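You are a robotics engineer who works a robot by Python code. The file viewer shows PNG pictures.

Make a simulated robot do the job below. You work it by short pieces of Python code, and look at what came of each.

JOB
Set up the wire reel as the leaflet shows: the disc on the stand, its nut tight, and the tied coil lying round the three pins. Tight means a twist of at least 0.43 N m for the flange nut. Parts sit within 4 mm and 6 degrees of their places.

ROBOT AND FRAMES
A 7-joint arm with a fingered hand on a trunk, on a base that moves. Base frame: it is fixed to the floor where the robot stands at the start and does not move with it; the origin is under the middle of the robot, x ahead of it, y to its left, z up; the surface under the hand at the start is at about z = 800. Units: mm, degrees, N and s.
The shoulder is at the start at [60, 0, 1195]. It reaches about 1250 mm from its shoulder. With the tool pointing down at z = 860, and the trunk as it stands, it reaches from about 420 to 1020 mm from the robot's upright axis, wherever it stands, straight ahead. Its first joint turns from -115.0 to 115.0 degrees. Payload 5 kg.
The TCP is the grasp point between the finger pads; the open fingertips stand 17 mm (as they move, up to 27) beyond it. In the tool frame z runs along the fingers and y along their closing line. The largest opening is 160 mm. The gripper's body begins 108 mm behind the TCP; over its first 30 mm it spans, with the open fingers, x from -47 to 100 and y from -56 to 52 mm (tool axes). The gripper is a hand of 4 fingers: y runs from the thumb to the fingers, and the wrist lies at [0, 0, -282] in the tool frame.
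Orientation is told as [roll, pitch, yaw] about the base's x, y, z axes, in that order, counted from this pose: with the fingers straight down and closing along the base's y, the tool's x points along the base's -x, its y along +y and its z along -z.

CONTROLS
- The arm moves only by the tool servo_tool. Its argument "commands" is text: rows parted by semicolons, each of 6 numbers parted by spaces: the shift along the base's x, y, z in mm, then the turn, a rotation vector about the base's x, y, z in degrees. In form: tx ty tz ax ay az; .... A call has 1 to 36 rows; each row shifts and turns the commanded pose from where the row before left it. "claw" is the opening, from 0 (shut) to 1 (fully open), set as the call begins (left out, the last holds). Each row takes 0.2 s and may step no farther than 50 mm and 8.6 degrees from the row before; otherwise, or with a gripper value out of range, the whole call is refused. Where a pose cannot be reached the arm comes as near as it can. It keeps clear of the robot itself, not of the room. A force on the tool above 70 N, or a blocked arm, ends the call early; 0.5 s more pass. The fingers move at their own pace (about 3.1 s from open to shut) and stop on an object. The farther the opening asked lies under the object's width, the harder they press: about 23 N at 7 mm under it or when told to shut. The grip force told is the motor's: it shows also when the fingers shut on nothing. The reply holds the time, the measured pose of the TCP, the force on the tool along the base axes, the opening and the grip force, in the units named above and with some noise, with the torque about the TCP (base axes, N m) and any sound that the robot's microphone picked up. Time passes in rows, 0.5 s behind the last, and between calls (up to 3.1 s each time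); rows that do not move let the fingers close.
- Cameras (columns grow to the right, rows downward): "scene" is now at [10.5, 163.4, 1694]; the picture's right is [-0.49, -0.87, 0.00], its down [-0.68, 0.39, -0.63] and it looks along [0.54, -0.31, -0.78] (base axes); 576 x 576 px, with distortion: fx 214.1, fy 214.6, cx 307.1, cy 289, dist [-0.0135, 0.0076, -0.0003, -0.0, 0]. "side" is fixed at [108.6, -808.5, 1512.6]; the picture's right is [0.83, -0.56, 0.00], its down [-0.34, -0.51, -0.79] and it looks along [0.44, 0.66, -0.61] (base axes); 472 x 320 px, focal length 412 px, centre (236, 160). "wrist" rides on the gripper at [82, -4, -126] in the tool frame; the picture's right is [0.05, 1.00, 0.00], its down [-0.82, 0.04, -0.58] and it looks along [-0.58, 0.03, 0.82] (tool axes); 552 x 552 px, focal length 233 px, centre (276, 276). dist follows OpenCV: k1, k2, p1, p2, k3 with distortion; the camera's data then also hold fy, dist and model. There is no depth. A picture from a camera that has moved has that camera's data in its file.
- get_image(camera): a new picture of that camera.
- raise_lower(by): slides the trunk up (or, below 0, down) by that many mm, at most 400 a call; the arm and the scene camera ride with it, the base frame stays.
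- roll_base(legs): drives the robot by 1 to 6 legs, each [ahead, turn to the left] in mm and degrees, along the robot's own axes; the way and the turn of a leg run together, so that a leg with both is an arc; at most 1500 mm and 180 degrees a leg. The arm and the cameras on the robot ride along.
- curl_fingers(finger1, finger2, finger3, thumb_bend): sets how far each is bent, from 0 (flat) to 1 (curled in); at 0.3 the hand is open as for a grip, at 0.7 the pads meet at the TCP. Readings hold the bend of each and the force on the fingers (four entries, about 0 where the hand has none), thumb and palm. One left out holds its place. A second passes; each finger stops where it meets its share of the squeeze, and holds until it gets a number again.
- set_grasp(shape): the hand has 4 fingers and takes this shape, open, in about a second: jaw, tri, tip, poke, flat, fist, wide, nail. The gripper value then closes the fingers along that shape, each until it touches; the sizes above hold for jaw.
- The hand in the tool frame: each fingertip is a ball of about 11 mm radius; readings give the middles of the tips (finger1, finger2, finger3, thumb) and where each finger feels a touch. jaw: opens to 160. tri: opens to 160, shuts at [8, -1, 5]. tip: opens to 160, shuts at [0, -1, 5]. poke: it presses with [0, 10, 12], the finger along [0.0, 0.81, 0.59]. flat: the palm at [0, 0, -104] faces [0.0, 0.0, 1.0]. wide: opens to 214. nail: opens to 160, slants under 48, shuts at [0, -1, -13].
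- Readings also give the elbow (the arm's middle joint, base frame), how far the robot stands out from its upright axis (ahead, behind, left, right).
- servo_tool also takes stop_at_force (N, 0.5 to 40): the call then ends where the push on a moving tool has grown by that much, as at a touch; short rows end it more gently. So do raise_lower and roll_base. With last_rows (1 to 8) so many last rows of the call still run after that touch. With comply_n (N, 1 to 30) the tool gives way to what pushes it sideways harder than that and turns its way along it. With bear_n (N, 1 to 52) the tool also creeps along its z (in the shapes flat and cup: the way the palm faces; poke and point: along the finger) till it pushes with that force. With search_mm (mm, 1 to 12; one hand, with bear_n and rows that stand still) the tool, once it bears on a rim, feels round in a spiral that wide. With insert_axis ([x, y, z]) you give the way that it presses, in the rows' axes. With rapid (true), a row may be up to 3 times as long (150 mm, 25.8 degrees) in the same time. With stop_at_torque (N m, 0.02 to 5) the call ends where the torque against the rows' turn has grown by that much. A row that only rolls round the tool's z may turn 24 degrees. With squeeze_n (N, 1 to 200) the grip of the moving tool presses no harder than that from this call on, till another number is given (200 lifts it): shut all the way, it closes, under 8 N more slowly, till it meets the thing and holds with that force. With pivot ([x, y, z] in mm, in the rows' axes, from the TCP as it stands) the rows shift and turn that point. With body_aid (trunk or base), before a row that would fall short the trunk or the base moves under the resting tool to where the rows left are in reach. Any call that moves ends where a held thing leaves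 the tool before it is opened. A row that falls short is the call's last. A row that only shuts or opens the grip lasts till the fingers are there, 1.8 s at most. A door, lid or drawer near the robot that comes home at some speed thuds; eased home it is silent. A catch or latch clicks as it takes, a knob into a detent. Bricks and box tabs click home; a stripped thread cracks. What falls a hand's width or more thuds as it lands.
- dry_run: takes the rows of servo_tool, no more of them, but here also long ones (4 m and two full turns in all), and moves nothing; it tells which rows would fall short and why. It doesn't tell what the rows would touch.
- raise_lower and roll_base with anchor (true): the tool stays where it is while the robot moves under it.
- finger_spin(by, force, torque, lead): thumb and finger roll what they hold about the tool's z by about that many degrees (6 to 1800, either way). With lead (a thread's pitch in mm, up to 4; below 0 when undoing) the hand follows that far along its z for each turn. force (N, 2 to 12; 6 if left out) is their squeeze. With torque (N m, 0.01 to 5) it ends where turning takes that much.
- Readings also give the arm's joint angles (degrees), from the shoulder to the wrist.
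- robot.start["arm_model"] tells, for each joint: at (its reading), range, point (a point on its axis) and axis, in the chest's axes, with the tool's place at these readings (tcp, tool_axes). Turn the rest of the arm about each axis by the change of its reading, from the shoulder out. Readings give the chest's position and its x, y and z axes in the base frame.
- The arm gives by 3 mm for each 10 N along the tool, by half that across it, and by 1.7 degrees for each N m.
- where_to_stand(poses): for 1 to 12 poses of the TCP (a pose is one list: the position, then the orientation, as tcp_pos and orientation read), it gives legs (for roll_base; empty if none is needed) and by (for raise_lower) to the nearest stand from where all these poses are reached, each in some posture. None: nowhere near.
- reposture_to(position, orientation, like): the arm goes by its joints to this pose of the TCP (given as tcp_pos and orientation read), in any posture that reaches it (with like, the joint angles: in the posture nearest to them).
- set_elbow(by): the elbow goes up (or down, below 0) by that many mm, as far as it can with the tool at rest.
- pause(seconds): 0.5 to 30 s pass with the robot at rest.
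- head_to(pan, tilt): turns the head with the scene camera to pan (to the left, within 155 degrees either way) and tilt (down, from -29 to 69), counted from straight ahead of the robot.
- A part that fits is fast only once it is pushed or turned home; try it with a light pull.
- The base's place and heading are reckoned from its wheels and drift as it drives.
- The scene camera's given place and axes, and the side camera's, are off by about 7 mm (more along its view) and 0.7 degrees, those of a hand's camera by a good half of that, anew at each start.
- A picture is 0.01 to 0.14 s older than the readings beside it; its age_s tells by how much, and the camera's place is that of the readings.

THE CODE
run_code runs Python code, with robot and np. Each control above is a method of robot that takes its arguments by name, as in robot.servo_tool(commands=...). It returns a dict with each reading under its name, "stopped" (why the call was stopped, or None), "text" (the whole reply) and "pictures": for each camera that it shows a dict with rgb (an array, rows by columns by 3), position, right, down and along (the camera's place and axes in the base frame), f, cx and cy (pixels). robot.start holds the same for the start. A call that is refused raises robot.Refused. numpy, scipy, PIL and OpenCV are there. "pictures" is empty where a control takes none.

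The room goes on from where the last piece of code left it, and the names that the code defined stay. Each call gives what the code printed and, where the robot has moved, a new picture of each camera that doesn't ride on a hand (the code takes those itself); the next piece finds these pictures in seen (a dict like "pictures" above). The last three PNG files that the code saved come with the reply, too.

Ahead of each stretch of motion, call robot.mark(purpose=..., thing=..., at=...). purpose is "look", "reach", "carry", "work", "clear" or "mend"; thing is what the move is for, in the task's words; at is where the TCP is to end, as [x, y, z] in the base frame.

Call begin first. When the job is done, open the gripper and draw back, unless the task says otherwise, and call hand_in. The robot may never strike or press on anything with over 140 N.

Request:
begin()

```text
The code runs in /workdir/runs/start0.
time_s: 0.0
tcp_pos: [625.9, 125.3, 1106.6]
orientation: [0.0, 0.0, 0.0]
ft_force: [-0.1, -1.0, -0.7]
ft_torque: [-0.04, -0.03, 0.01]
finger_gap: 160.1
grasp_force: 0.0
shape: jaw
bend: [0.3, 0.3, 0.3, 0.3]
finger forces: [0.0, 0.0, 0.1, 0.1, 0.0, 0.0]
fingertips: [[29.6, 89.7, 7.0], [0.0, 90.7, 6.8], [-30.3, 89.8, 8.0], [-0.3, -91.8, 4.3]]
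joint angles: [4.9, 19.8, 20.8, 111.8, -9.0, 50.0, -69.4]
elbow: [266.9, -5.1, 1650.3]
trunk travel left (down, up): [-550.0, 440.0]
robot x, y, heading: [0.6, -0.3, 0.0]
stands out: [691.0, 310.0, 350.0, 350.0]
chest position: [1.1, 0.9, 1195.5]
chest axes: [[1.0, 0.0, -0.0001], [0.0, 1.0, -0.0001], [0.0001, 0.0001, 1.0]]
head pan, tilt: [-29.6, 51.2]
at 0 s; pictures: scene, side
```

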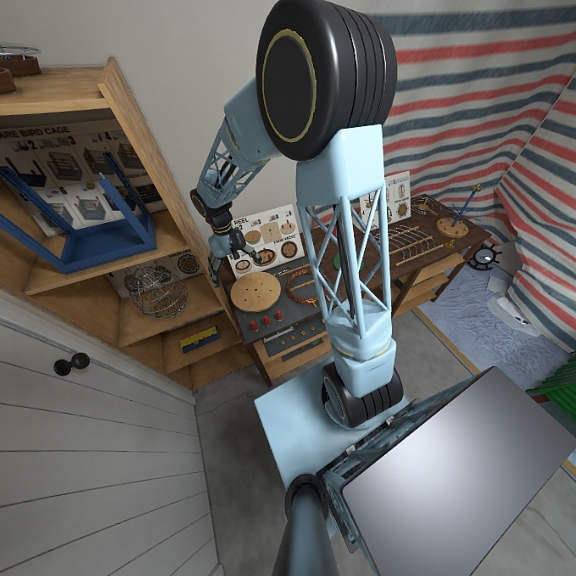

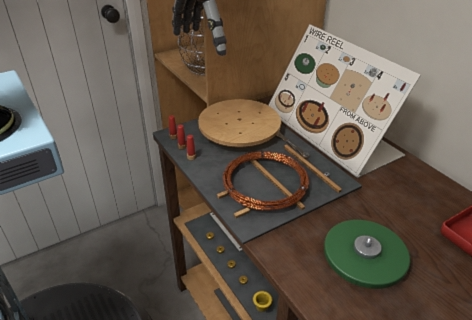

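```python
from PIL import Image
import numpy as np, cv2, os
print(robot.start.keys())
print(robot.start['arm_model'])
def grab(cam):
    r=robot.get_image(camera=cam)
    return r['pictures'][cam]
def save(p,name,scale=2,crop=None):
    a=p['rgb'] if isinstance(p,dict) else p
    im=Image.fromarray(np.asarray(a).astype(np.uint8))
    if crop: im=im.crop(crop)
    im=im.resize((int(im.width*scale),int(im.height*scale)),Image.LANCZOS)
    im.save(name)
P0={c:grab(c) for c in ['scene','side','wrist']}
for c in P0: print(c,{k:v for k,v in P0[c].items() if k!='rgb'})
save(P0['side'],'side.png',3)
save(P0['wrist'],'wrist.png',2)
save(P0['scene'],'scene.png',5,(190,170,420,400))
```

```text
dict_keys(['stopped', 'text', 'time_s', 'tcp_pos', 'orientation', 'ft_force', 'ft_torque', 'finger_gap', 'grasp_force', 'shape', 'bend', 'finger forces', 'fingertips', 'joint angles', 'elbow', 'trunk travel left (down, up)', 'robot x, y, heading', 'stands out', 'chest position', 'chest axes', 'head pan, tilt', 'pictures', 'arm_model'])
{'at': [4.9, 19.75, 20.83, 111.78, -8.98, 50.01, -69.42], 'range': [[-112.0, 112.0], [-18.0, 155.0], [-147.0, 147.0], [2.0, 147.0], [-164.0, 164.0], [-115.0, 115.0], [-172.0, 172.0]], 'point': [[59.9, -0.1, -99.9], [59.9, -0.1, 0.1], [110.3, -4.5, 141.0], [267.2, -2.5, 456.3], [401.0, 40.6, 394.2], [625.7, 125.2, 192.9], [625.7, 125.3, 122.9]], 'axis': [[0.0001, 0.0001, -1.0], [0.0854, 0.9963, 0.0001], [0.3367, -0.029, 0.9412], [-0.2536, 0.9598, 0.1202], [0.7172, 0.27, -0.6424], [-0.3518, 0.9361, 0.0007], [0.0, 0.0007, -1.0]], 'slides': [False, False, False, False, False, False, False], 'tcp': [625.7, 125.4, -88.8], 'tool_axes': [[-1.0, -0.0003, 0.0], [-0.0003, 1.0, 0.0007], [0.0, 0.0007, -1.0]]}
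scene {'position': array([  10.5,  163.4, 1694. ]), 'right': array([-4.942e-01, -8.693e-01,  1.000e-04]), 'down': array([-0.6779,  0.3853, -0.6261]), 'along': array([ 0.5442, -0.3095, -0.7797]), 'f': 214.1, 'cx': 307.1, 'cy': 289.0, 'fy': 214.6, 'dist': array([-0.0135,  0.0076, -0.0003, -0.    ,  0.    ]), 'model': 'radial', 'age_s': 0.019}
side {'position': array([ 108.6, -808.5, 1512.6]), 'right': array([ 0.8303, -0.5572,  0.    ]), 'down': array([-0.3398, -0.5063, -0.7926]), 'along': array([ 0.4417,  0.6582, -0.6097]), 'f': 411.7, 'cx': 236.0, 'cy': 160.0, 'age_s': 0.034}
wrist {'position': array([ 544.4,  118.9, 1232.4]), 'right': array([-5.120e-02,  9.986e-01, -5.000e-04]), 'down': array([0.8154, 0.042 , 0.5774]), 'along': array([ 0.5767,  0.0291, -0.8165]), 'f': 232.6, 'cx': 276.0, 'cy': 276.0, 'age_s': 0.037}
at 0 s; pictures: side.png, wrist.png, scene.png
```

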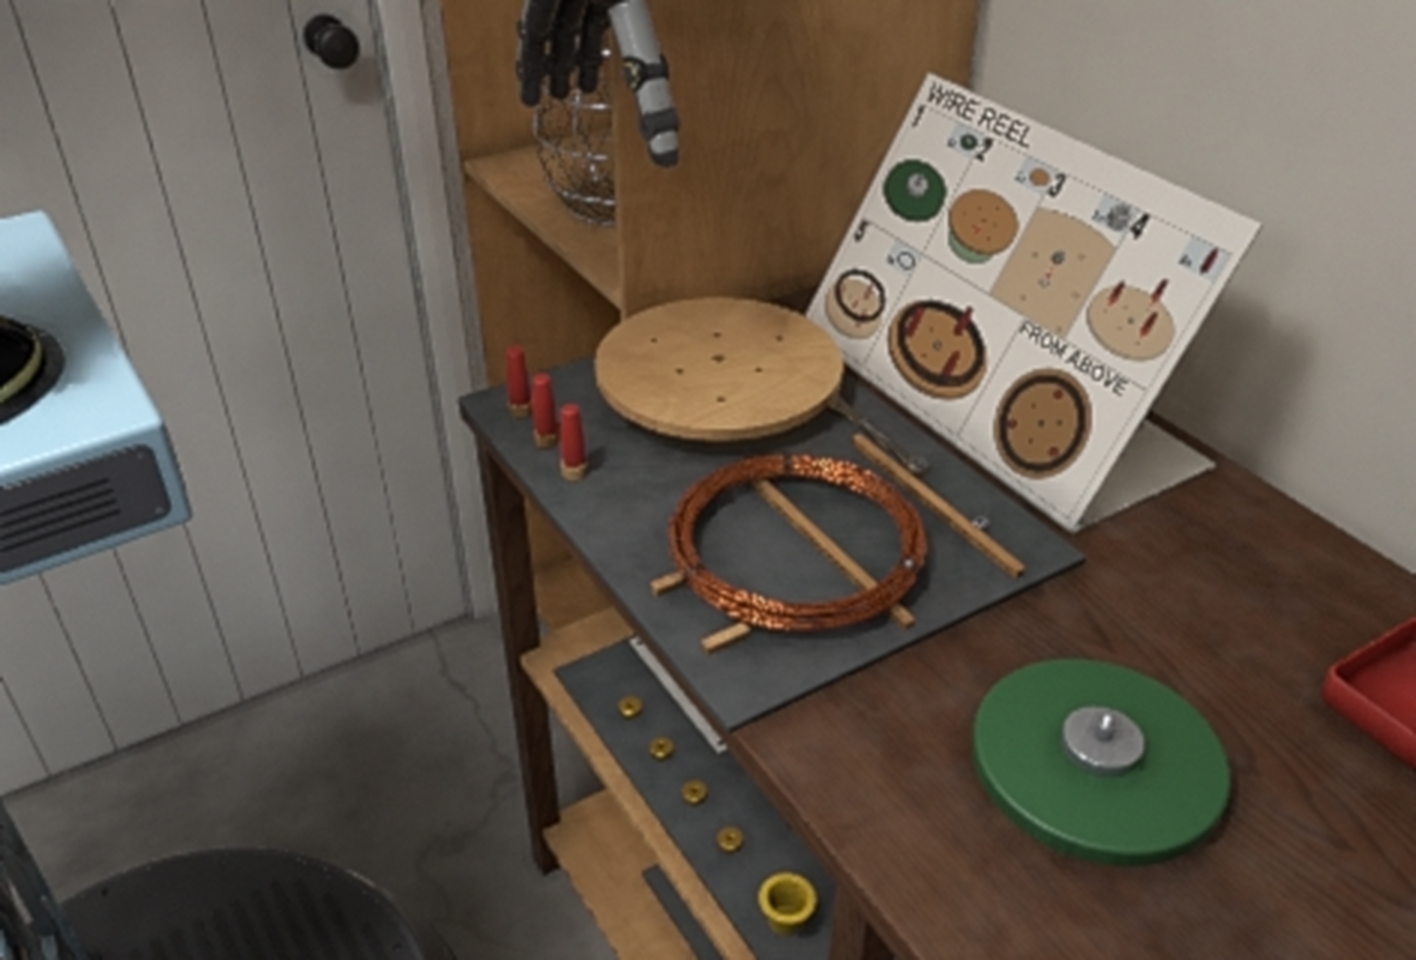

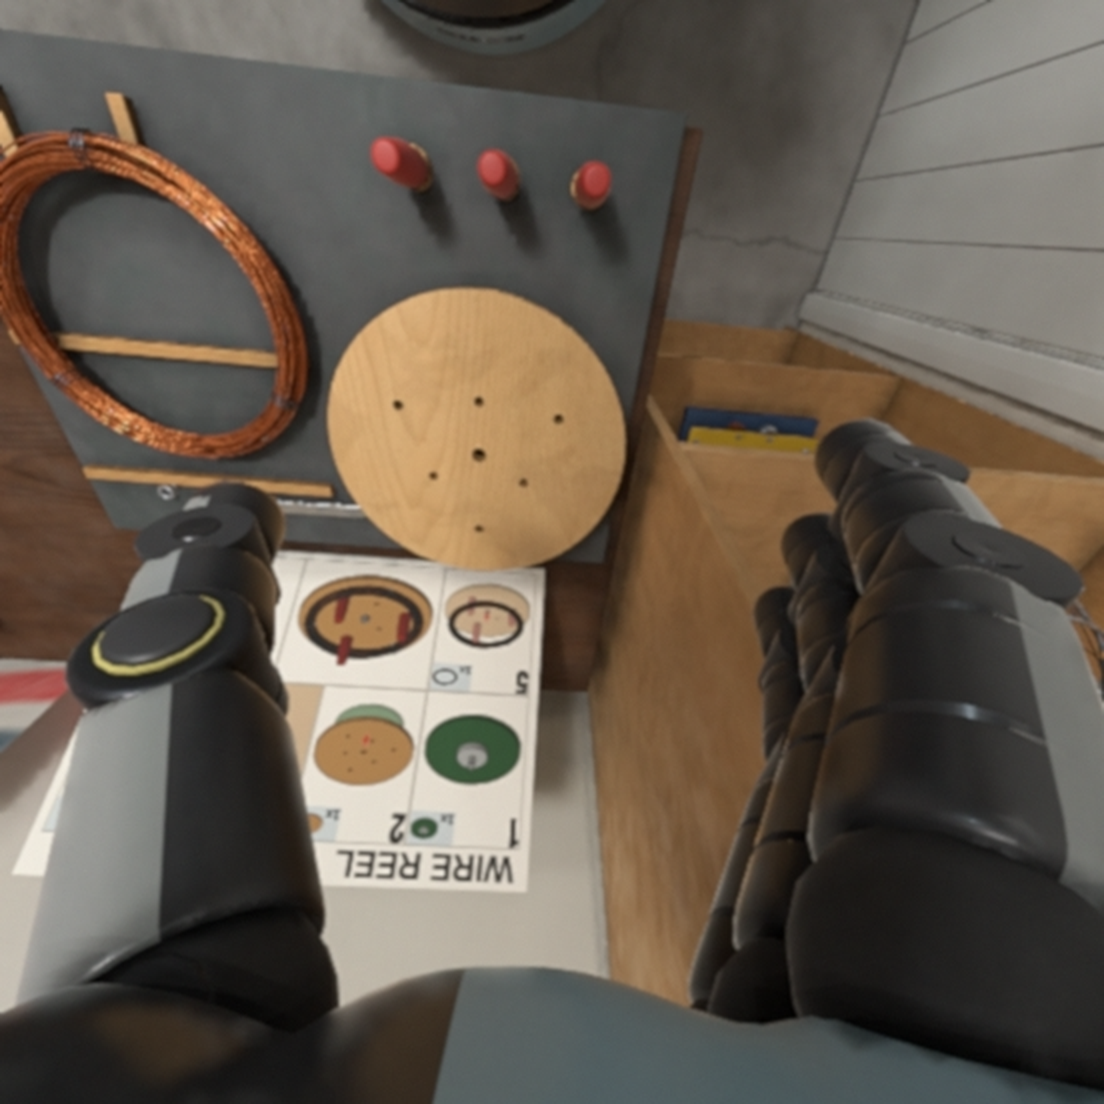

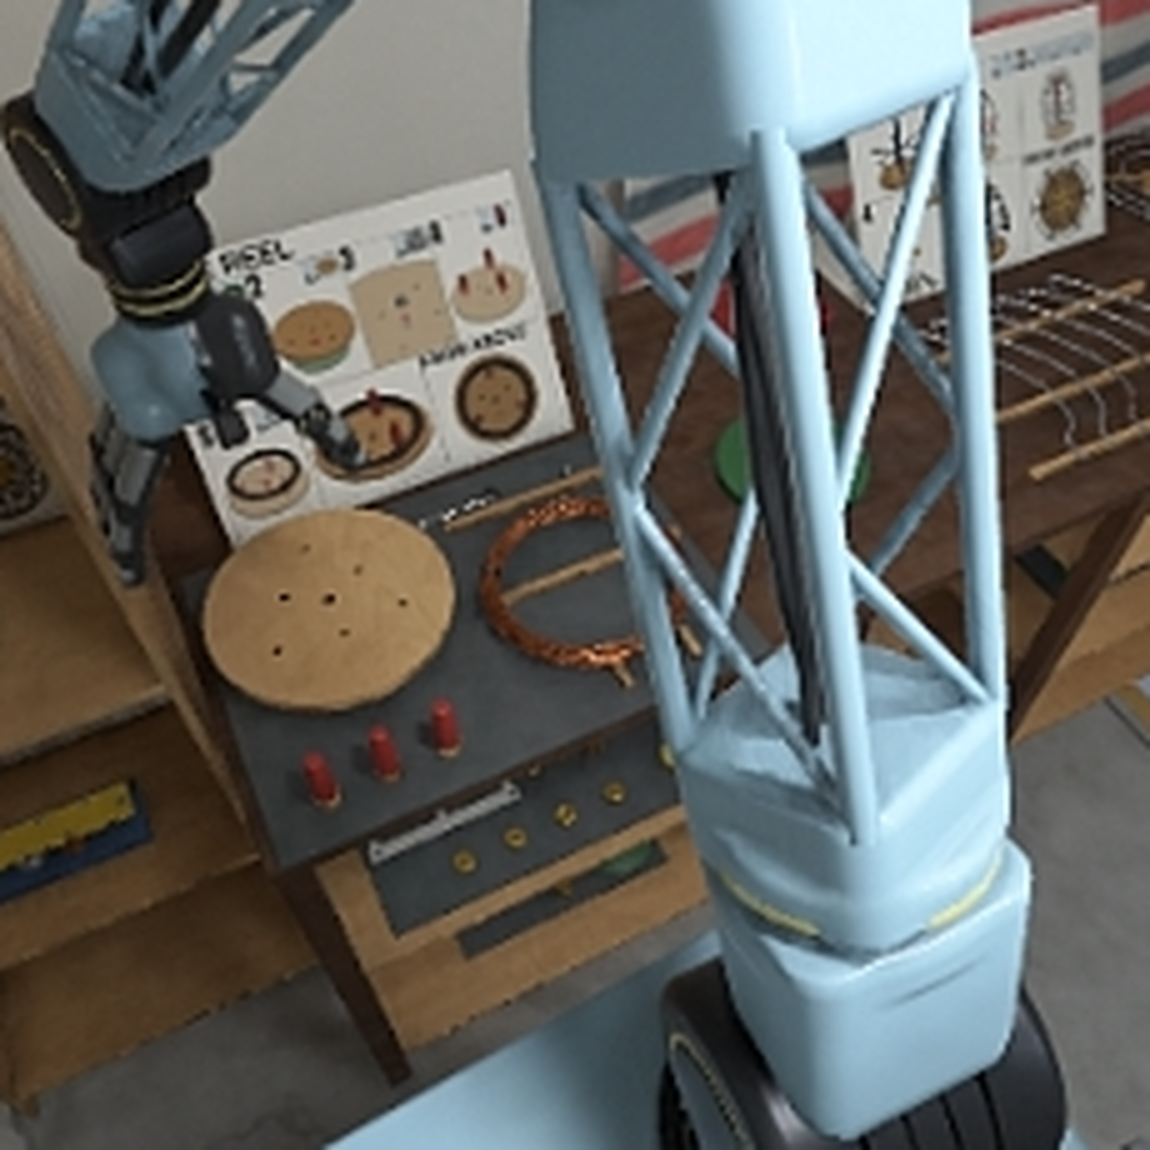

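```python
def grabavg(cam,n=8):
    ps=[grab(cam) for _ in range(n)]
    p=dict(ps[-1]); p['rgb']=np.mean([q['rgb'].astype(float) for q in ps],0).round().astype(np.uint8)
    for k in ['position','right','down','along']: p[k]=np.mean([q[k] for q in ps],0)
    return p
P0={c:grabavg(c,10) for c in ['scene','side','wrist']}
save(P0['side'],'a.png',8,(262,15,430,185))
save(P0['side'],'b.png',8,(260,115,370,205))
save(P0['wrist'],'c.png',6,(30,210,290,400))
```

```text
at 0 s; pictures: a.png, b.png, c.png
```

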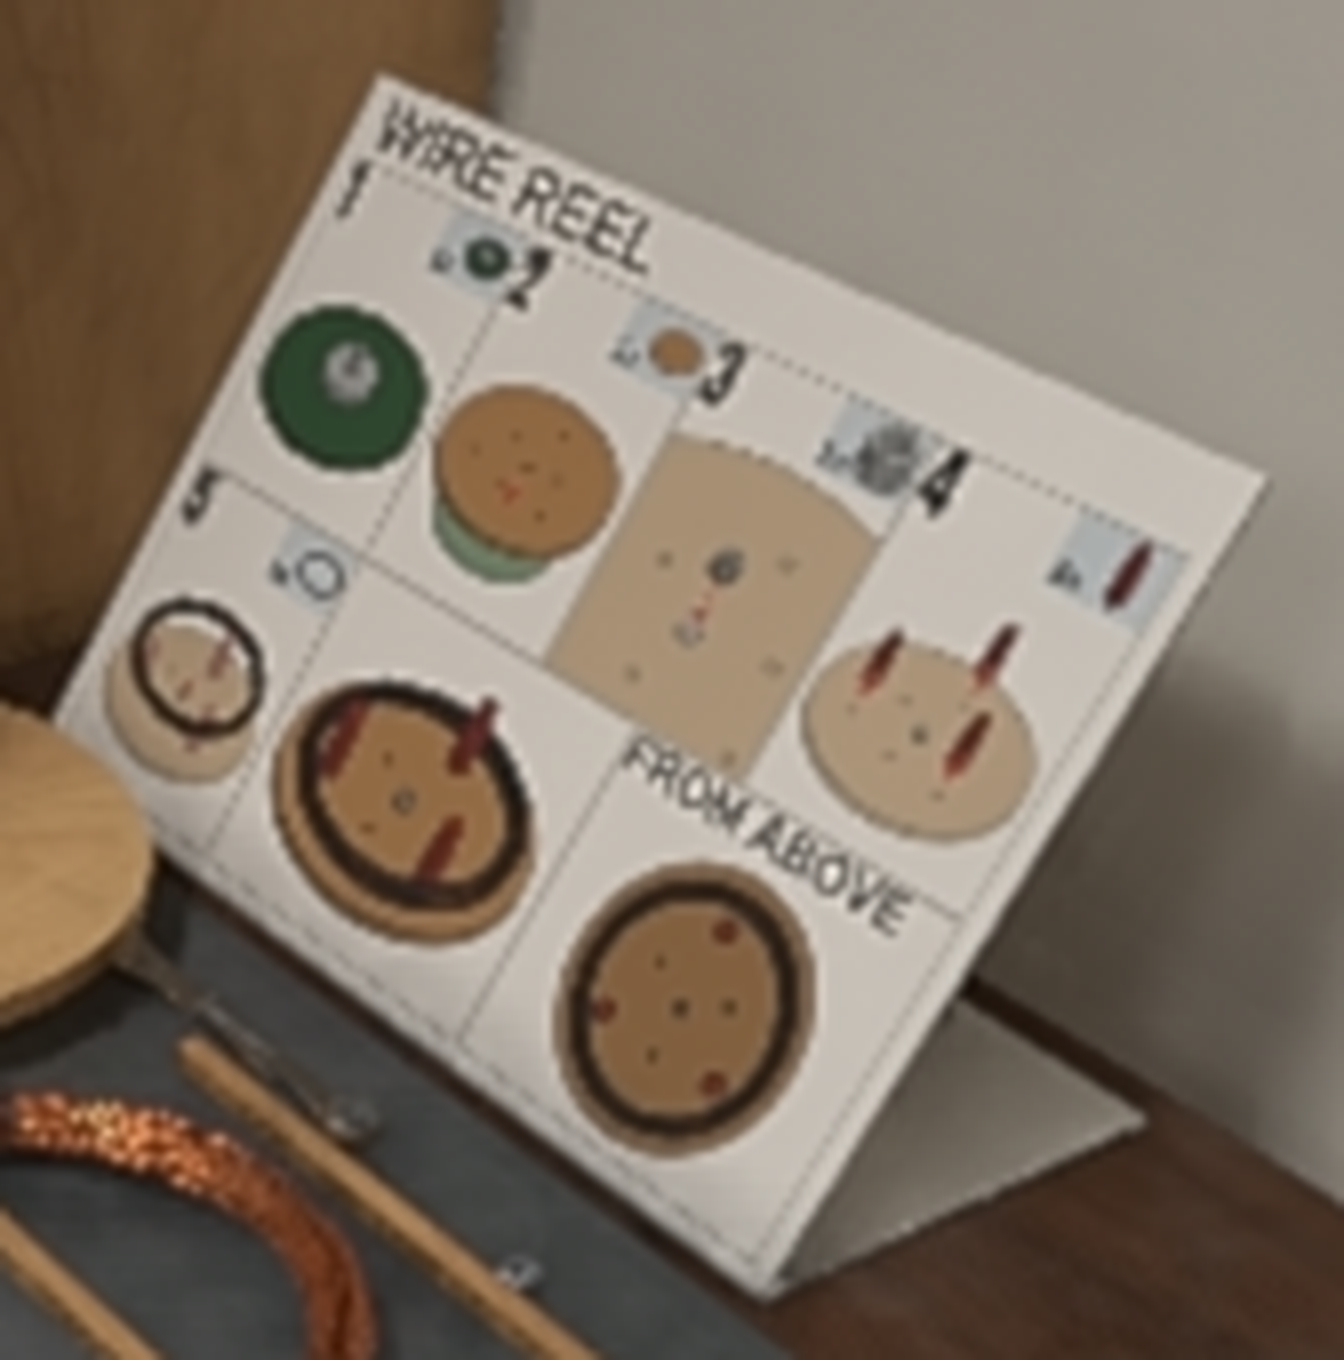

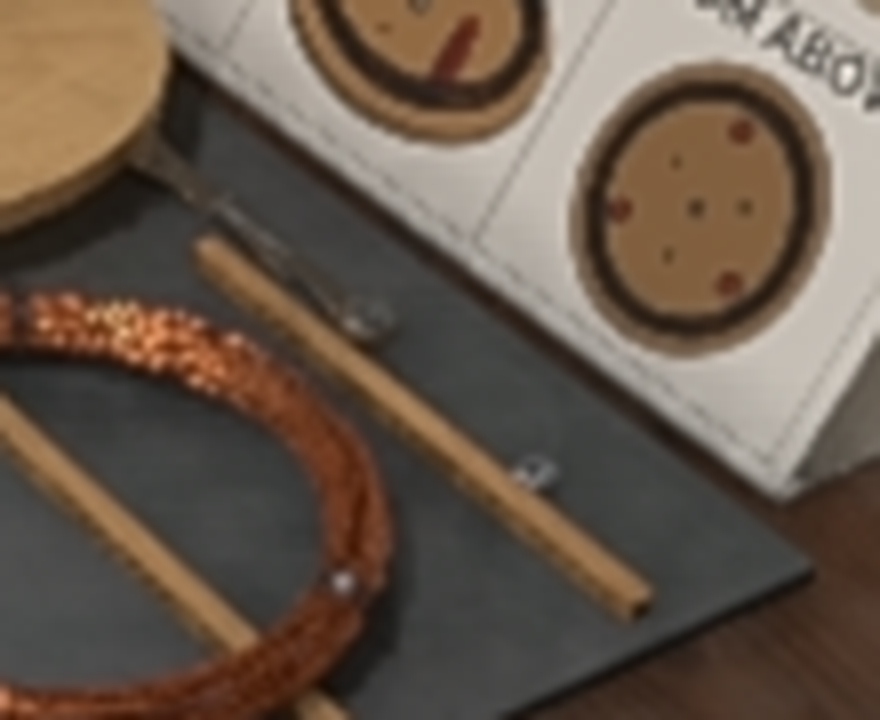

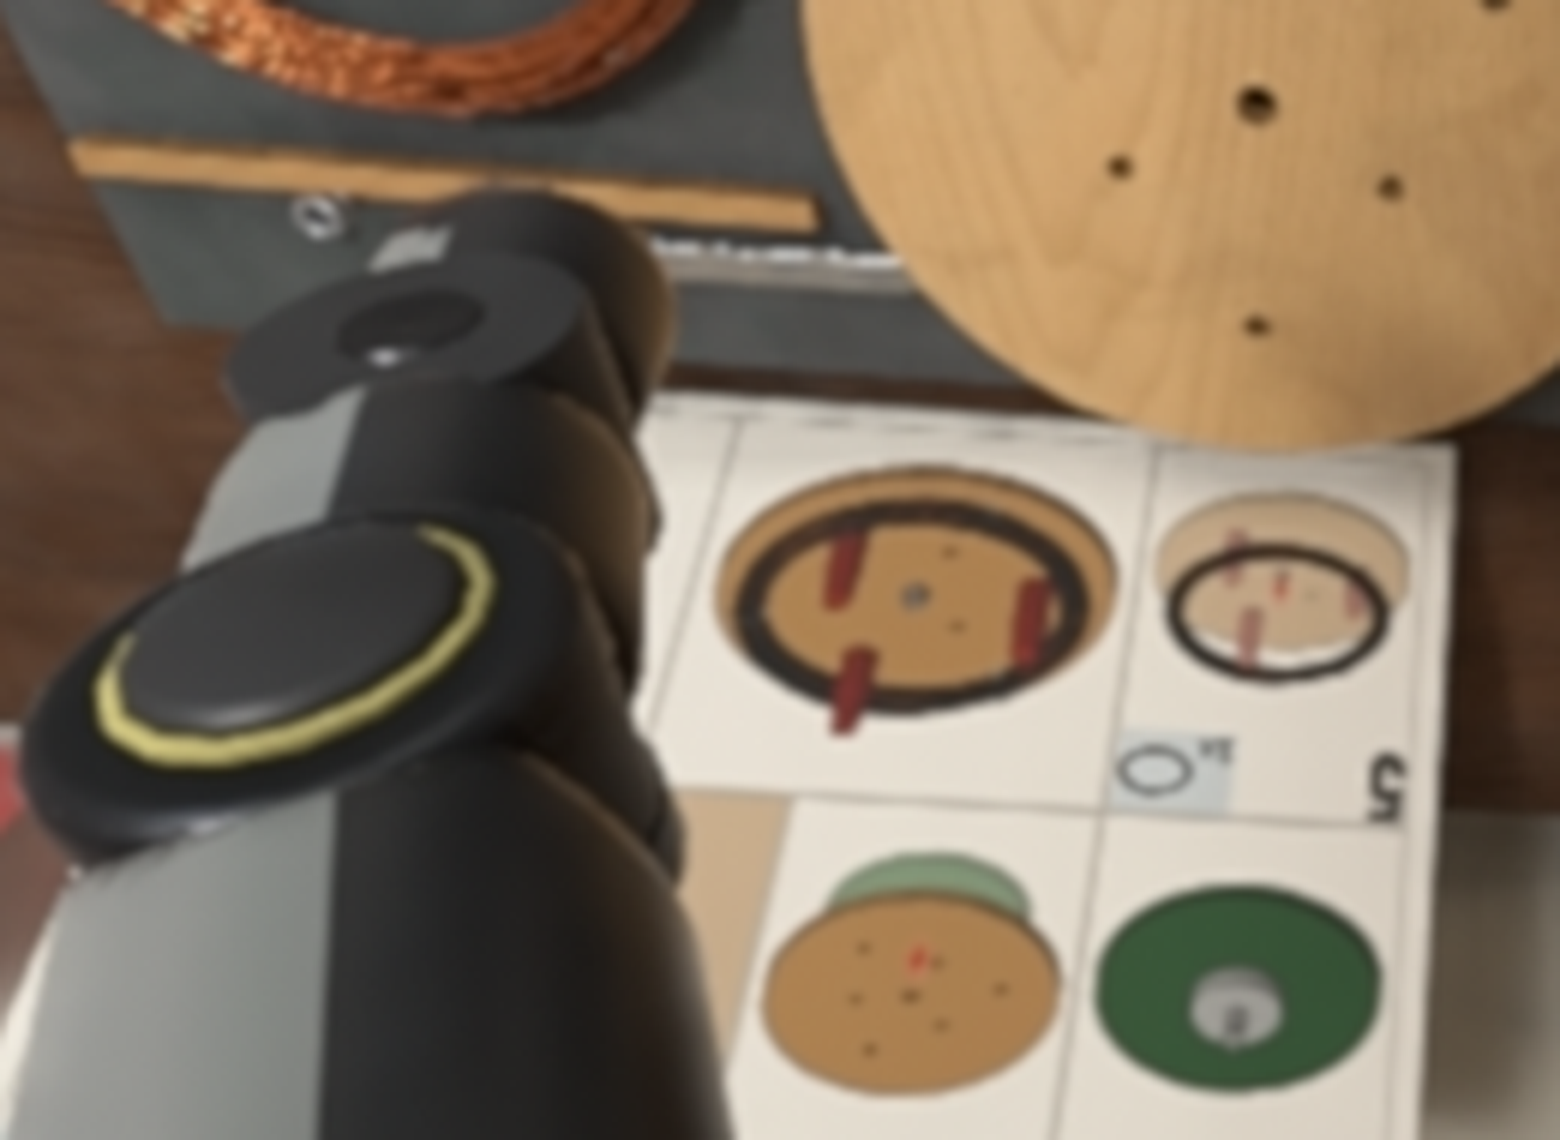

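```python
from scipy.spatial.transform import Rotation as Rot
from scipy.optimize import least_squares
np.set_printoptions(precision=2,suppress=True,linewidth=150)
def ray(p,uv):
    u,v=uv
    if 'dist' in p and p['dist'] is not None:
        K=np.array([[p['f'],0,p['cx']],[0,p.get('fy',p['f']),p['cy']],[0,0,1]])
        x,y=cv2.undistortPoints(np.array([[[u,v]]],float),K,np.array(p['dist'],float))[0,0]
    else: x,y=(u-p['cx'])/p['f'],(v-p['cy'])/p['f']
    d=x*p['right']+y*p['down']+p['along']
    return d/np.linalg.norm(d)
def proj(p,X):
    X=np.atleast_2d(X)-p['position']
    x=X@p['right']/(X@p['along']); y=X@p['down']/(X@p['along'])
    if 'dist' in p and p['dist'] is not None:
        k1,k2,p1,p2,k3=p['dist']; r2=x*x+y*y; s=1+k1*r2+k2*r2*r2+k3*r2**3
        x,y=x*s+2*p1*x*y+p2*(r2+2*x*x), y*s+p1*(r2+2*y*y)+2*p2*x*y
    return np.squeeze(np.stack([p['f']*x+p['cx'],p.get('fy',p['f'])*y+p['cy']],-1))
def onz(p,uv,z):
    d=ray(p,uv); return p['position']+d*(z-p['position'][2])/d[2]
def tri(obs):
    A=np.zeros((3,3));b=np.zeros(3)
    for p,uv in obs:
        d=ray(p,uv);M=np.eye(3)-np.outer(d,d);A+=M;b+=M@p['position']
    X=np.linalg.solve(A,b)
    return X,[np.round(proj(p,X)-uv,1).tolist() for p,uv in obs]
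S=lambda x,y:np.array([x/3,y/3]); W=lambda x,y:np.array([x/2,y/2]); C=lambda x,y:np.array([x/5+190,y/5+170])
F={'ctr':(S(718,358),W(479,455),C(329,599)),
'o1':(S(721,399),W(398,405),C(403,603)),
'i1':(S(680,371),W(479,401),C(344,632)),
'o2':(S(654,340),W(558,419),C(277,651)),
'i2':(S(759,370),W(433,476),C(358,570)),
'i3':(S(717,335),W(523,483),C(284,597)),
'o3':(S(779,338),W(479,528),C(305,548)),
'pin1':(S(570,410),W(387,155),C(442,708)),
'pin2':(S(542,379),W(493,166),C(379,735)),
'pin3':(S(515,351),W(596,177),C(314,761)),
'matNL':(S(461,399),W(686,113),C(281,866)),
'matFR':(S(1083,559),W(114,526),None),
'nut':(S(981,521),W(166,492),C(566,472)),
'leafTL':(S(929,73),W(527,890),None),
'leafTR':(S(1262,224),W(14,873),C(509,171)),
'stickR':(S(1020,569),W(85,471),None),
'stickL':(S(858,438),W(332,491),C(447,522)),
}
for k,v in F.items():
    obs=[(P0[c],uv) for c,uv in zip(['side','wrist','scene'],v) if uv is not None]
    print(k,*tri(obs))
for z in [800,820,840,860]: print(z,onz(P0['side'],S(1105,718),z),onz(P0['side'],S(1103,738),z))
save(P0['side'],'a.png',10,(315,205,425,295))
save(P0['side'],'b.png',10,(150,90,290,170))
save(P0['side'],'c.png',10,(205,140,325,225))
```

```text
ctr [708.99  61.22 858.83] [[1.3, -1.4], [-2.0, -0.5], [-0.3, 1.2]]
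o1 [669.43  -1.62 858.19] [[1.3, -1.1], [-1.7, -0.6], [-0.3, 1.0]]
i1 [663.93  62.93 857.98] [[1.1, -1.2], [-2.1, -0.0], [-0.2, 1.2]]
o2 [674.29 127.19 858.46] [[1.2, -1.4], [-1.9, -0.5], [-0.3, 1.2]]
i2 [730.78  20.88 858.22] [[1.4, -1.4], [-1.3, -0.7], [-0.2, 1.1]]
i3 [733.54  99.25 858.84] [[1.2, -1.4], [-1.9, -0.5], [-0.3, 1.2]]
o3 [783.03  58.46 859.45] [[1.3, -1.6], [-1.7, -0.3], [-0.2, 1.3]]
pin1 [518.73  21.34 889.01] [[0.7, -0.9], [-2.4, 0.8], [-0.1, 1.1]]
pin2 [520.93  80.76 889.31] [[0.4, -0.9], [-2.7, 1.3], [-0.2, 1.0]]
pin3 [523.05 139.39 890.15] [[0.5, -1.2], [-3.1, 1.4], [-0.1, 1.2]]
matNL [483.97 198.99 817.7 ] [[0.3, -1.5], [-3.7, 2.7], [0.0, 1.4]]
matFR [ 823.46 -325.59  816.19] [[1.2, -1.2], [0.7, -2.0]]
nut [ 777.4  -247.81  827.03] [[1.4, -1.4], [-0.3, -0.4], [0.1, 0.8]]
leafTL [1008.93  120.64 1070.52] [[0.3, -1.5], [-0.3, -3.1]]
leafTR [ 994.4  -297.47 1073.11] [[1.7, -2.1], [-1.4, -1.8], [-0.5, 0.8]]
stickR [ 756.84 -313.14  826.71] [[0.8, -0.7], [0.4, -1.2]]
stickL [769.31 -90.95 827.44] [[1.8, -1.6], [-3.1, 0.2], [-0.5, 1.8]]
800 [ 709.67 -451.9   800.  ] [ 693.43 -464.51  800.  ]
820 [ 692.8  -461.91  820.  ] [ 677.02 -474.17  820.  ]
840 [ 675.93 -471.92  840.  ] [ 660.6  -483.82  840.  ]
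860 [ 659.06 -481.93  860.  ] [ 644.19 -493.47  860.  ]
at 0 s; pictures: a.png, b.png, c.png
```

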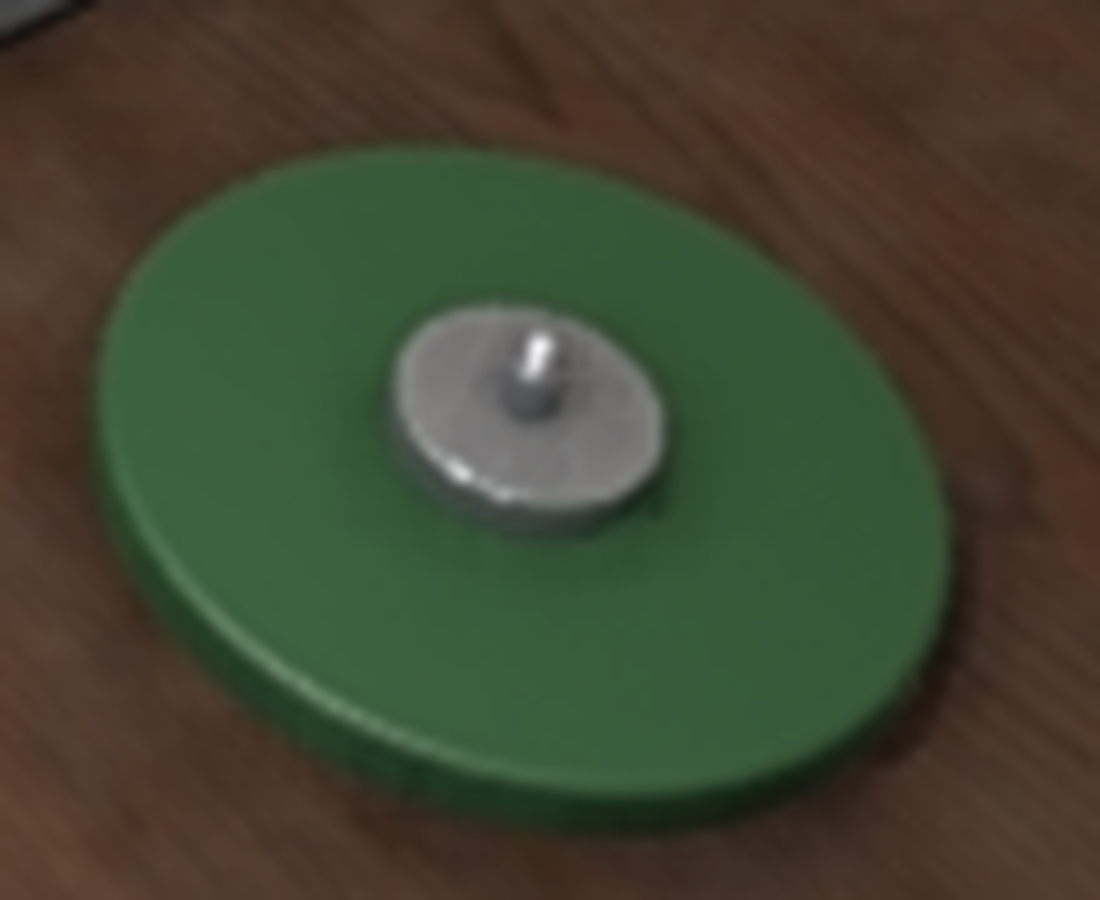

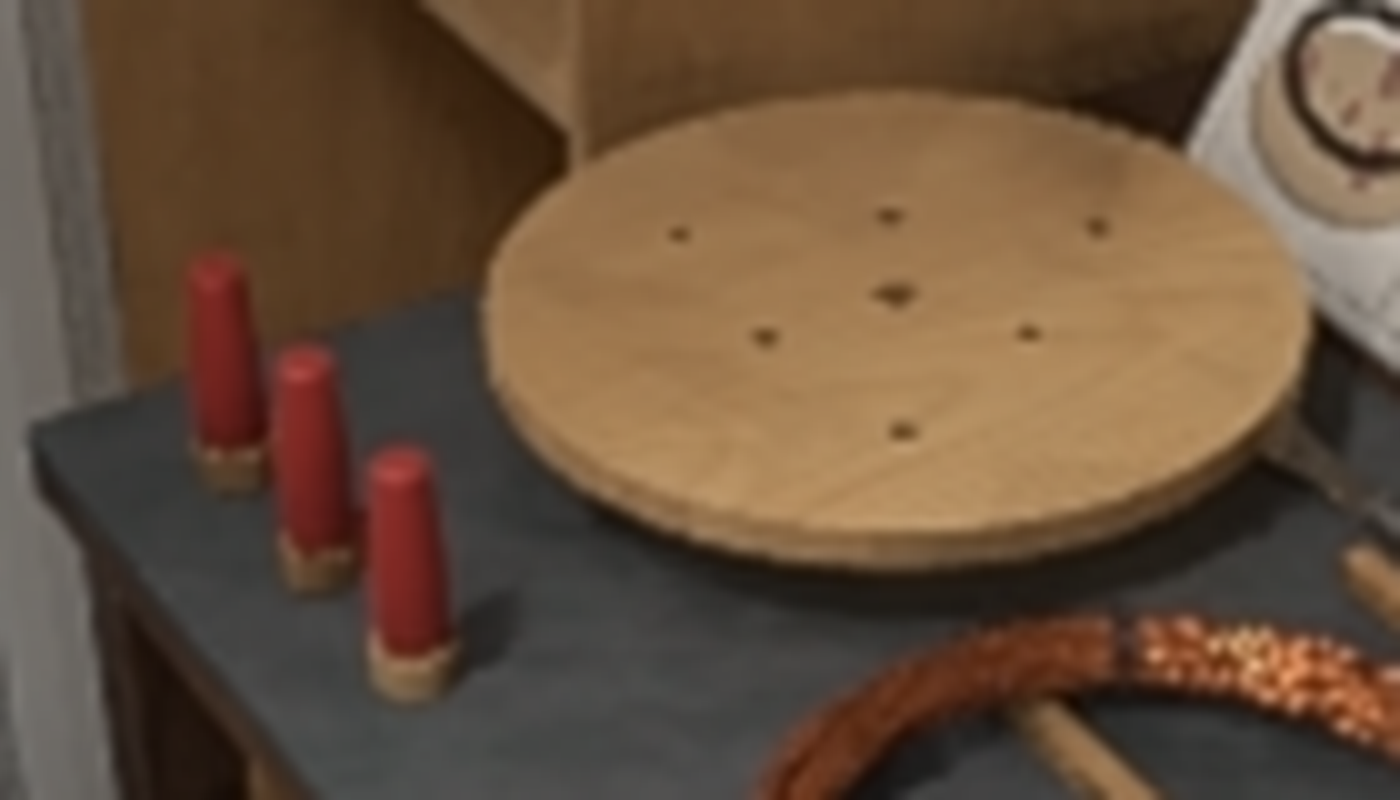

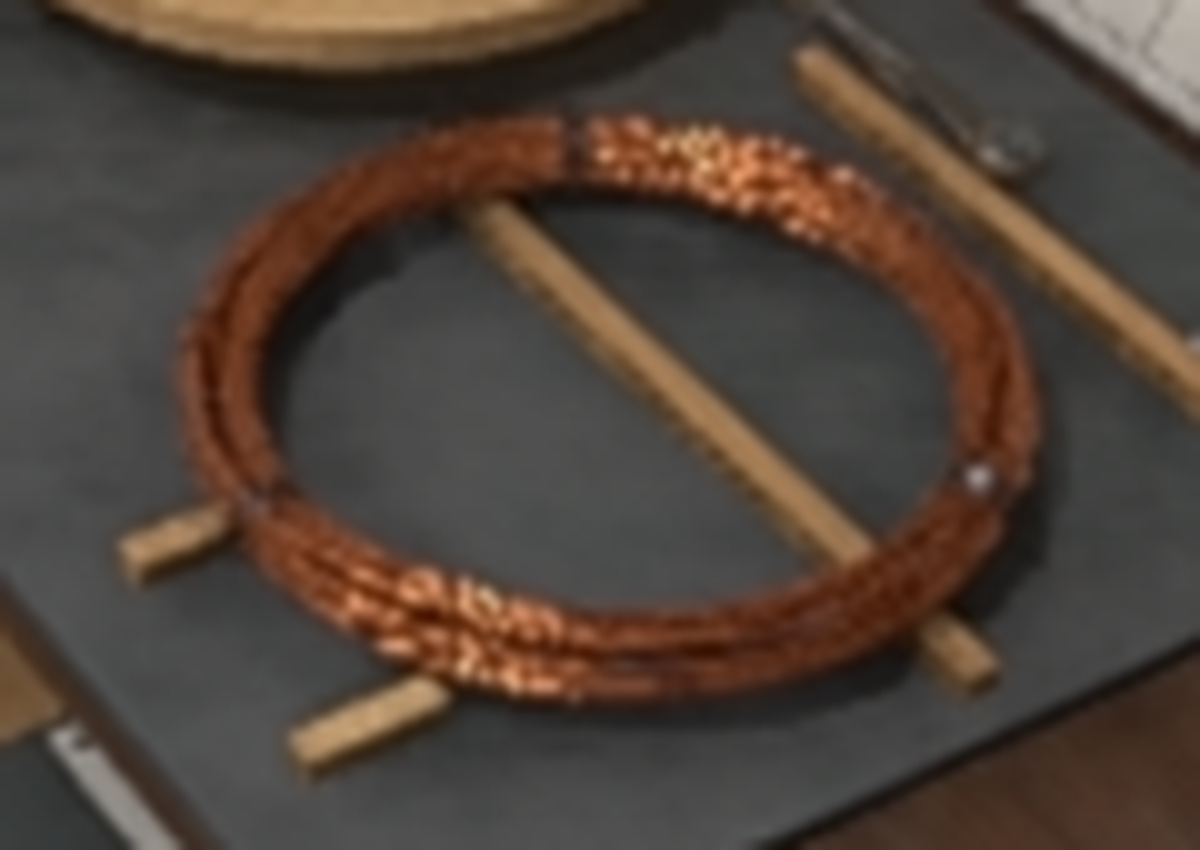

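```python
save(P0['scene'],'a.png',12,(195,195,275,295))
save(P0['side'],'b.png',12,(160,0,245,65))
save(P0['wrist'],'c.png',4,(0,0,330,300))
print(robot.start['text'])
```

```text
time_s: 0.0
tcp_pos: [625.9, 125.3, 1106.6]
orientation: [0.0, 0.0, 0.0]
ft_force: [-0.1, -1.0, -0.7]
ft_torque: [-0.04, -0.03, 0.01]
finger_gap: 160.1
grasp_force: 0.0
shape: jaw
bend: [0.3, 0.3, 0.3, 0.3]
finger forces: [0.0, 0.0, 0.1, 0.1, 0.0, 0.0]
fingertips: [[29.6, 89.7, 7.0], [0.0, 90.7, 6.8], [-30.3, 89.8, 8.0], [-0.3, -91.8, 4.3]]
joint angles: [4.9, 19.8, 20.8, 111.8, -9.0, 50.0, -69.4]
elbow: [266.9, -5.1, 1650.3]
trunk travel left (down, up): [-550.0, 440.0]
robot x, y, heading: [0.6, -0.3, 0.0]
stands out: [691.0, 310.0, 350.0, 350.0]
chest position: [1.1, 0.9, 1195.5]
chest axes: [[1.0, 0.0, -0.0001], [0.0, 1.0, -0.0001], [0.0001, 0.0001, 1.0]]
head pan, tilt: [-29.6, 51.2]
at 0 s; pictures: a.png, b.png, c.png
```

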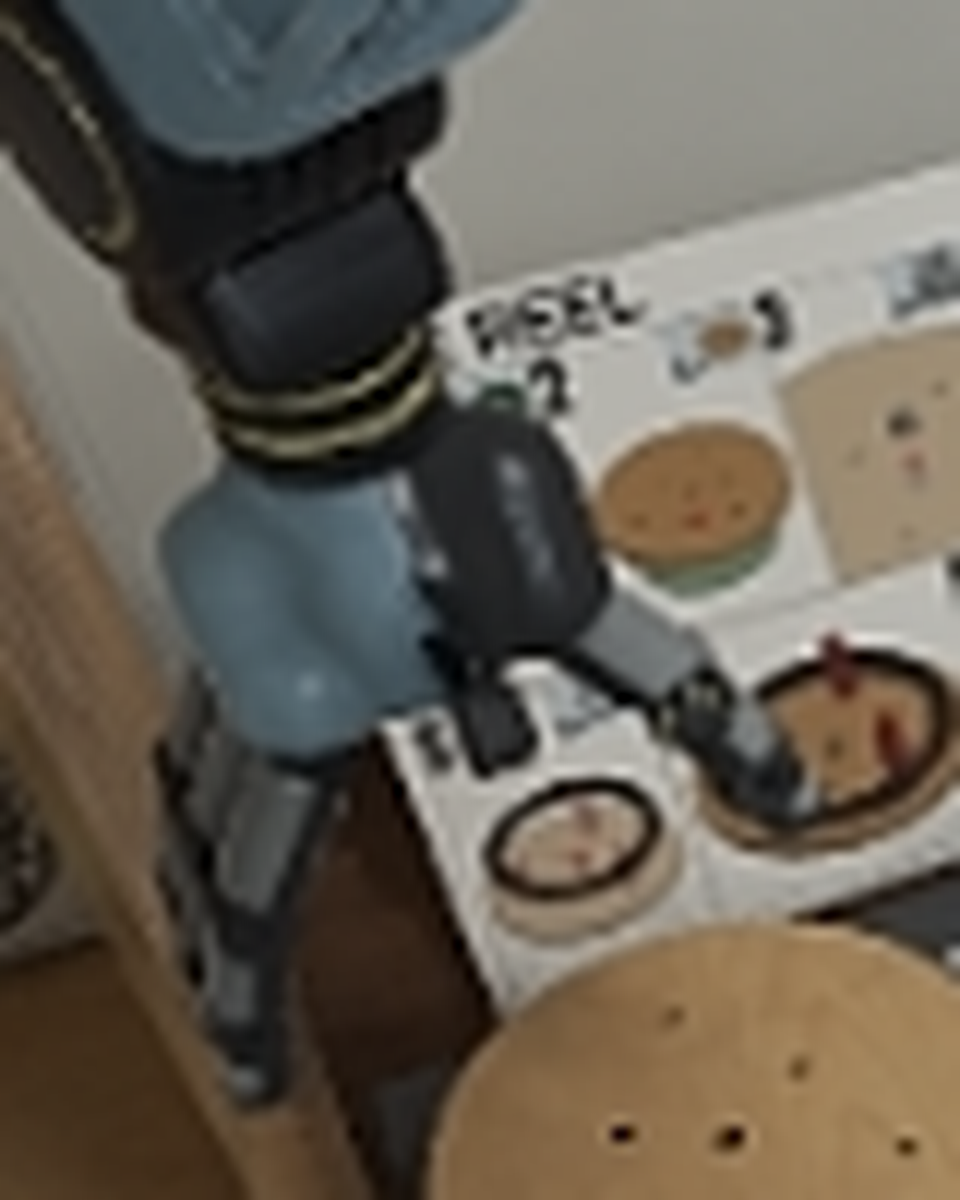

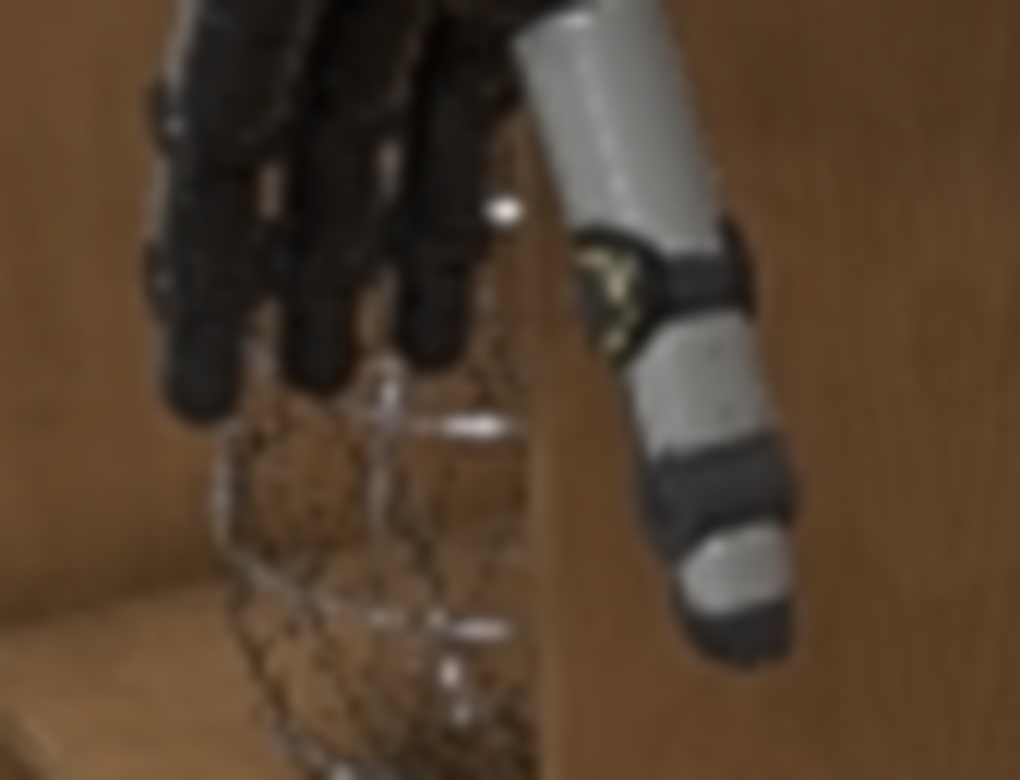

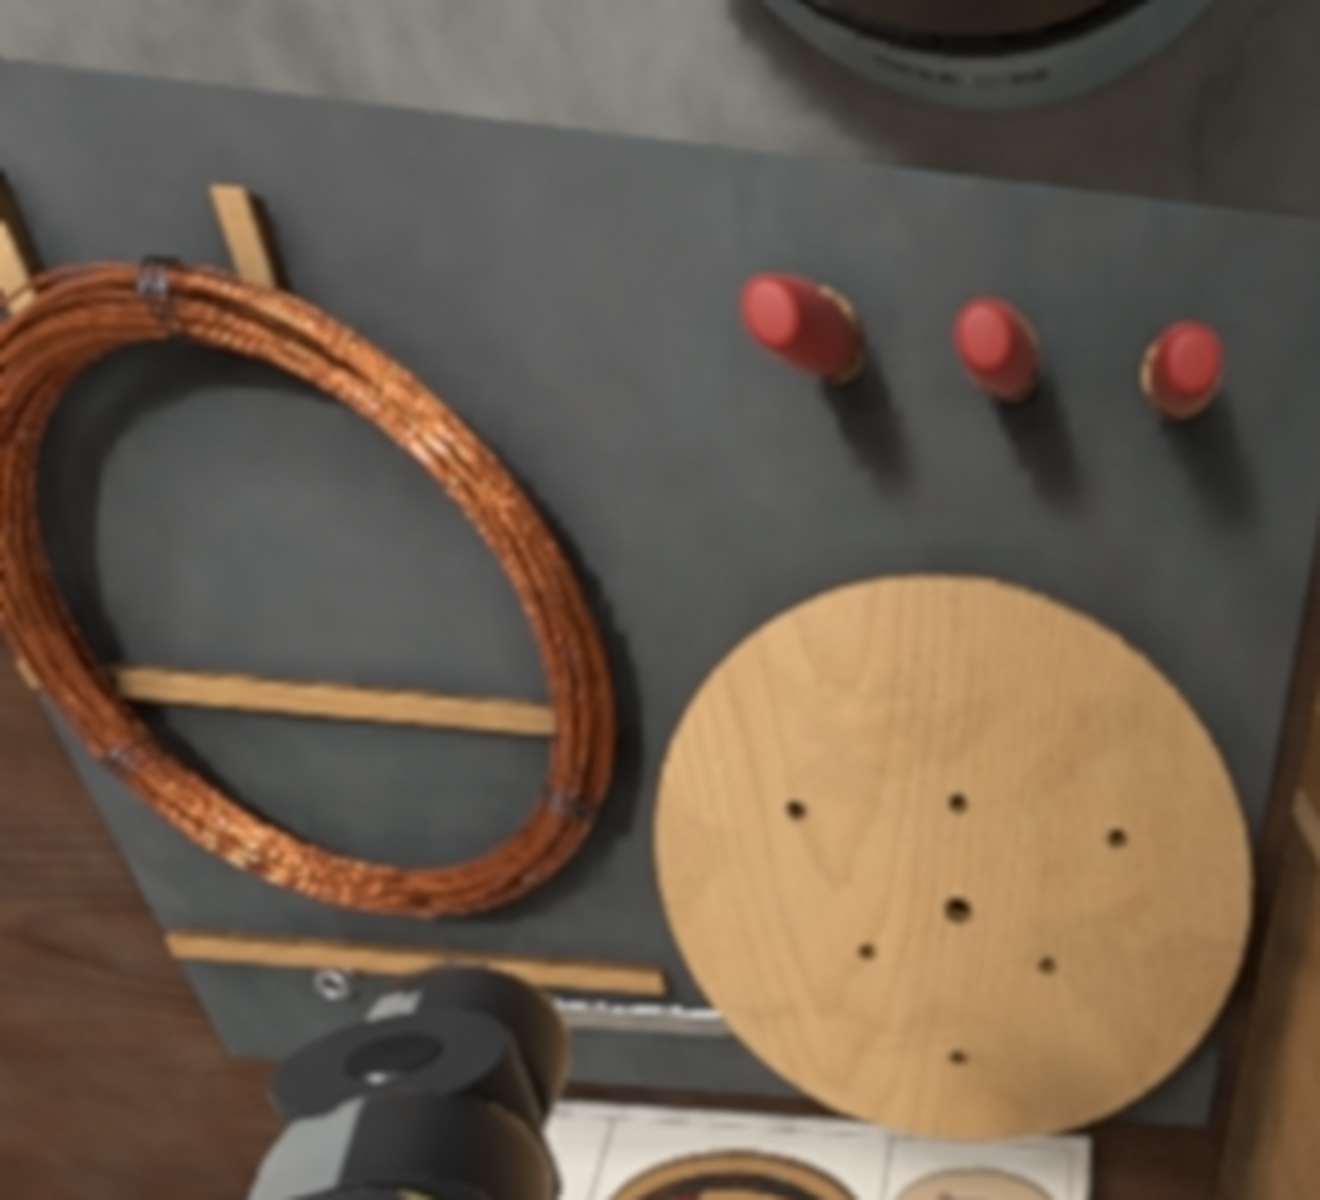

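```python
R0=np.diag([-1.,1,-1])
def Rtool(o): return Rot.from_euler('xyz',o,degrees=True).as_matrix()@R0
def ori(R): return Rot.from_matrix(R@R0.T).as_euler('xyz',degrees=True)
def corr(p,c):
    # c: shift (3) and rotation (3, deg) in the camera's own axes
    A=np.stack([p['right'],p['down'],p['along']],1)
    q=dict(p); q['position']=p['position']+A@c[:3]
    B=A@Rot.from_rotvec(np.radians(c[3:6])).as_matrix()
    q['right'],q['down'],q['along']=B[:,0],B[:,1],B[:,2]
    return q
Sb=lambda x,y:np.array([x/10+150,y/10+90]); Wc=lambda x,y:np.array([x/4,y/4]); Sc=lambda x,y:np.array([x/10+205,y/10+140])
F['ctr']=(Sb(895,293),Wc(957,909),C(329,599))
F['o1']=(Sb(903,431),Wc(796,809),C(403,603))
F['i1']=(Sb(766,337),Wc(957,802),C(344,632))
F['o2']=(Sb(680,234),Wc(1116,837),C(277,651))
F['i2']=(Sb(1028,332),Wc(866,951),C(358,570))
F['i3']=(Sb(889,215),Wc(1046,965),C(284,597))
F['o3']=(Sb(1097,226),Wc(958,1057),C(305,548))
F['pin1']=(Sb(400,462),Wc(772,312),C(442,708))
F['pin2']=(Sb(306,359),Wc(985,332),C(379,735))
F['pin3']=(Sb(216,268),Wc(1192,354),C(314,761))
F['tie1']=(Sc(255,495),Wc(155,285),None)
F['tie2']=(Sc(985,470),Wc(122,757),None)
F['tie3']=(Sc(575,135),Wc(570,802),None)
F['st1']=(Sc(125,545),Wc(228,185),None)
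F['leafBL']=(None,W(546,569),None); del F['leafBL']
tcp0=np.array(robot.start['tcp_pos']); tips0=np.array([[30,90.2,7.0],[0,90.7,6.8],[-30,90.2,7.5],[0,-92,4.3]])
tipsW=tcp0+tips0@Rtool([0,0,0]).T
Sh=lambda x,y:np.array([x/12+160,y/12]); Ch=lambda x,y:np.array([x/12+195,y/12+195])
known=[('side',Sh(202,383),tipsW[0]),('side',Sh(320,356),tipsW[1]),('side',Sh(430,334),tipsW[2]),('side',Sh(745,618),tipsW[3]),
       ('scene',Ch(245,1072),tipsW[0]),('scene',Ch(788,795),tipsW[3])]
for c,uv,X in known: print(c,uv,proj(P0[c],X))
print('wrist tips',proj(P0['wrist'],tipsW)*2)
names=list(F); cams=['side','wrist','scene']
X0=np.array([tri([(P0[c],uv) for c,uv in zip(cams,F[k]) if uv is not None])[0] for k in names])
sig={'side':[5,5,8,.5,.5,.5],'scene':[5,5,8,.5,.5,.5],'wrist':[2.5,2.5,4,.3,.3,.3]}
def res(x):
    cs={c:x[6*i:6*i+6] for i,c in enumerate(cams)}; Q={c:corr(P0[c],cs[c]) for c in cams}
    X=x[18:].reshape(-1,3); r=[]
    for c in cams: r+=list(cs[c]/sig[c])
    for k,Xk in zip(names,X):
        s=0.2 if k in('ctr','o1','o2','o3','i1','i2','i3') else (1.0 if k[:3] in('tie','sti','st1') else 0.5)
        for c,uv in zip(cams,F[k]):
            if uv is not None: r+=list((proj(Q[c],Xk)-uv)/s)
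    for c,uv,Xk in known: r+=list((proj(Q[c],Xk)-uv)/0.6)
    r+=list((X[1:7,2]-X[0,2])/0.2)
    r+=[(X[names.index('matNL'),2]-X[names.index('matFR'),2])/0.5,(X[names.index('leafTL'),2]-X[names.index('leafTR'),2])/0.5]
    return np.array(r)
sol=least_squares(res,np.r_[np.zeros(18),X0.ravel()],loss='soft_l1')
CAL={c:sol.x[6*i:6*i+6] for i,c in enumerate(cams)}; print(CAL,sol.cost)
for k,Xk in zip(names,sol.x[18:].reshape(-1,3)): print(k,Xk)
Q0={c:corr(P0[c],CAL[c]) for c in cams}
```

```text
side [176.83  31.92] [176.12  31.3 ]
side [186.67  29.67] [185.6   29.02]
side [195.83  27.83] [195.05  27.21]
side [222.08  51.5 ] [220.24  49.66]
scene [215.42 284.33] [213.77 287.7 ]
scene [260.67 261.25] [258.23 264.17]
wrist tips [[861.91 450.91]
 [825.24 534.26]
 [792.13 599.61]
 [275.52 514.16]]
{'side': array([-2.36, -2.5 ,  0.96,  0.02, -0.01, -0.05]), 'wrist': array([ 2.22, -5.54,  5.03,  0.05,  0.14, -0.1 ]), 'scene': array([-5.16,  2.8 , -1.09, -0.4 , -0.01, -0.56])} 16.479295863223708
ctr [705.82  67.58 855.08]
o1 [666.54   5.21 855.05]
i1 [660.47  69.2  855.06]
o2 [670.95 133.1  855.07]
i2 [727.25  27.47 855.1 ]
i3 [729.98 105.83 855.11]
o3 [780.14  65.36 855.09]
pin1 [516.98  27.58 887.51]
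pin2 [518.21  86.54 888.25]
pin3 [519.85 144.87 887.91]
matNL [479.49 204.88 813.81]
matFR [ 823.07 -319.61  813.76]
nut [ 775.47 -241.24  822.59]
leafTL [1007.63  124.95 1067.26]
leafTR [ 994.8  -290.2  1067.27]
stickR [ 756.43 -307.11  823.77]
stickL [767.1  -81.83 820.69]
tie1 [ 517.4  -173.19  844.67]
tie2 [ 665.45 -263.79  843.64]
tie3 [673.96 -92.46 839.19]
st1 [ 491.02 -152.91  825.86]
at 0 s; pictures: none, as the robot has not moved
```

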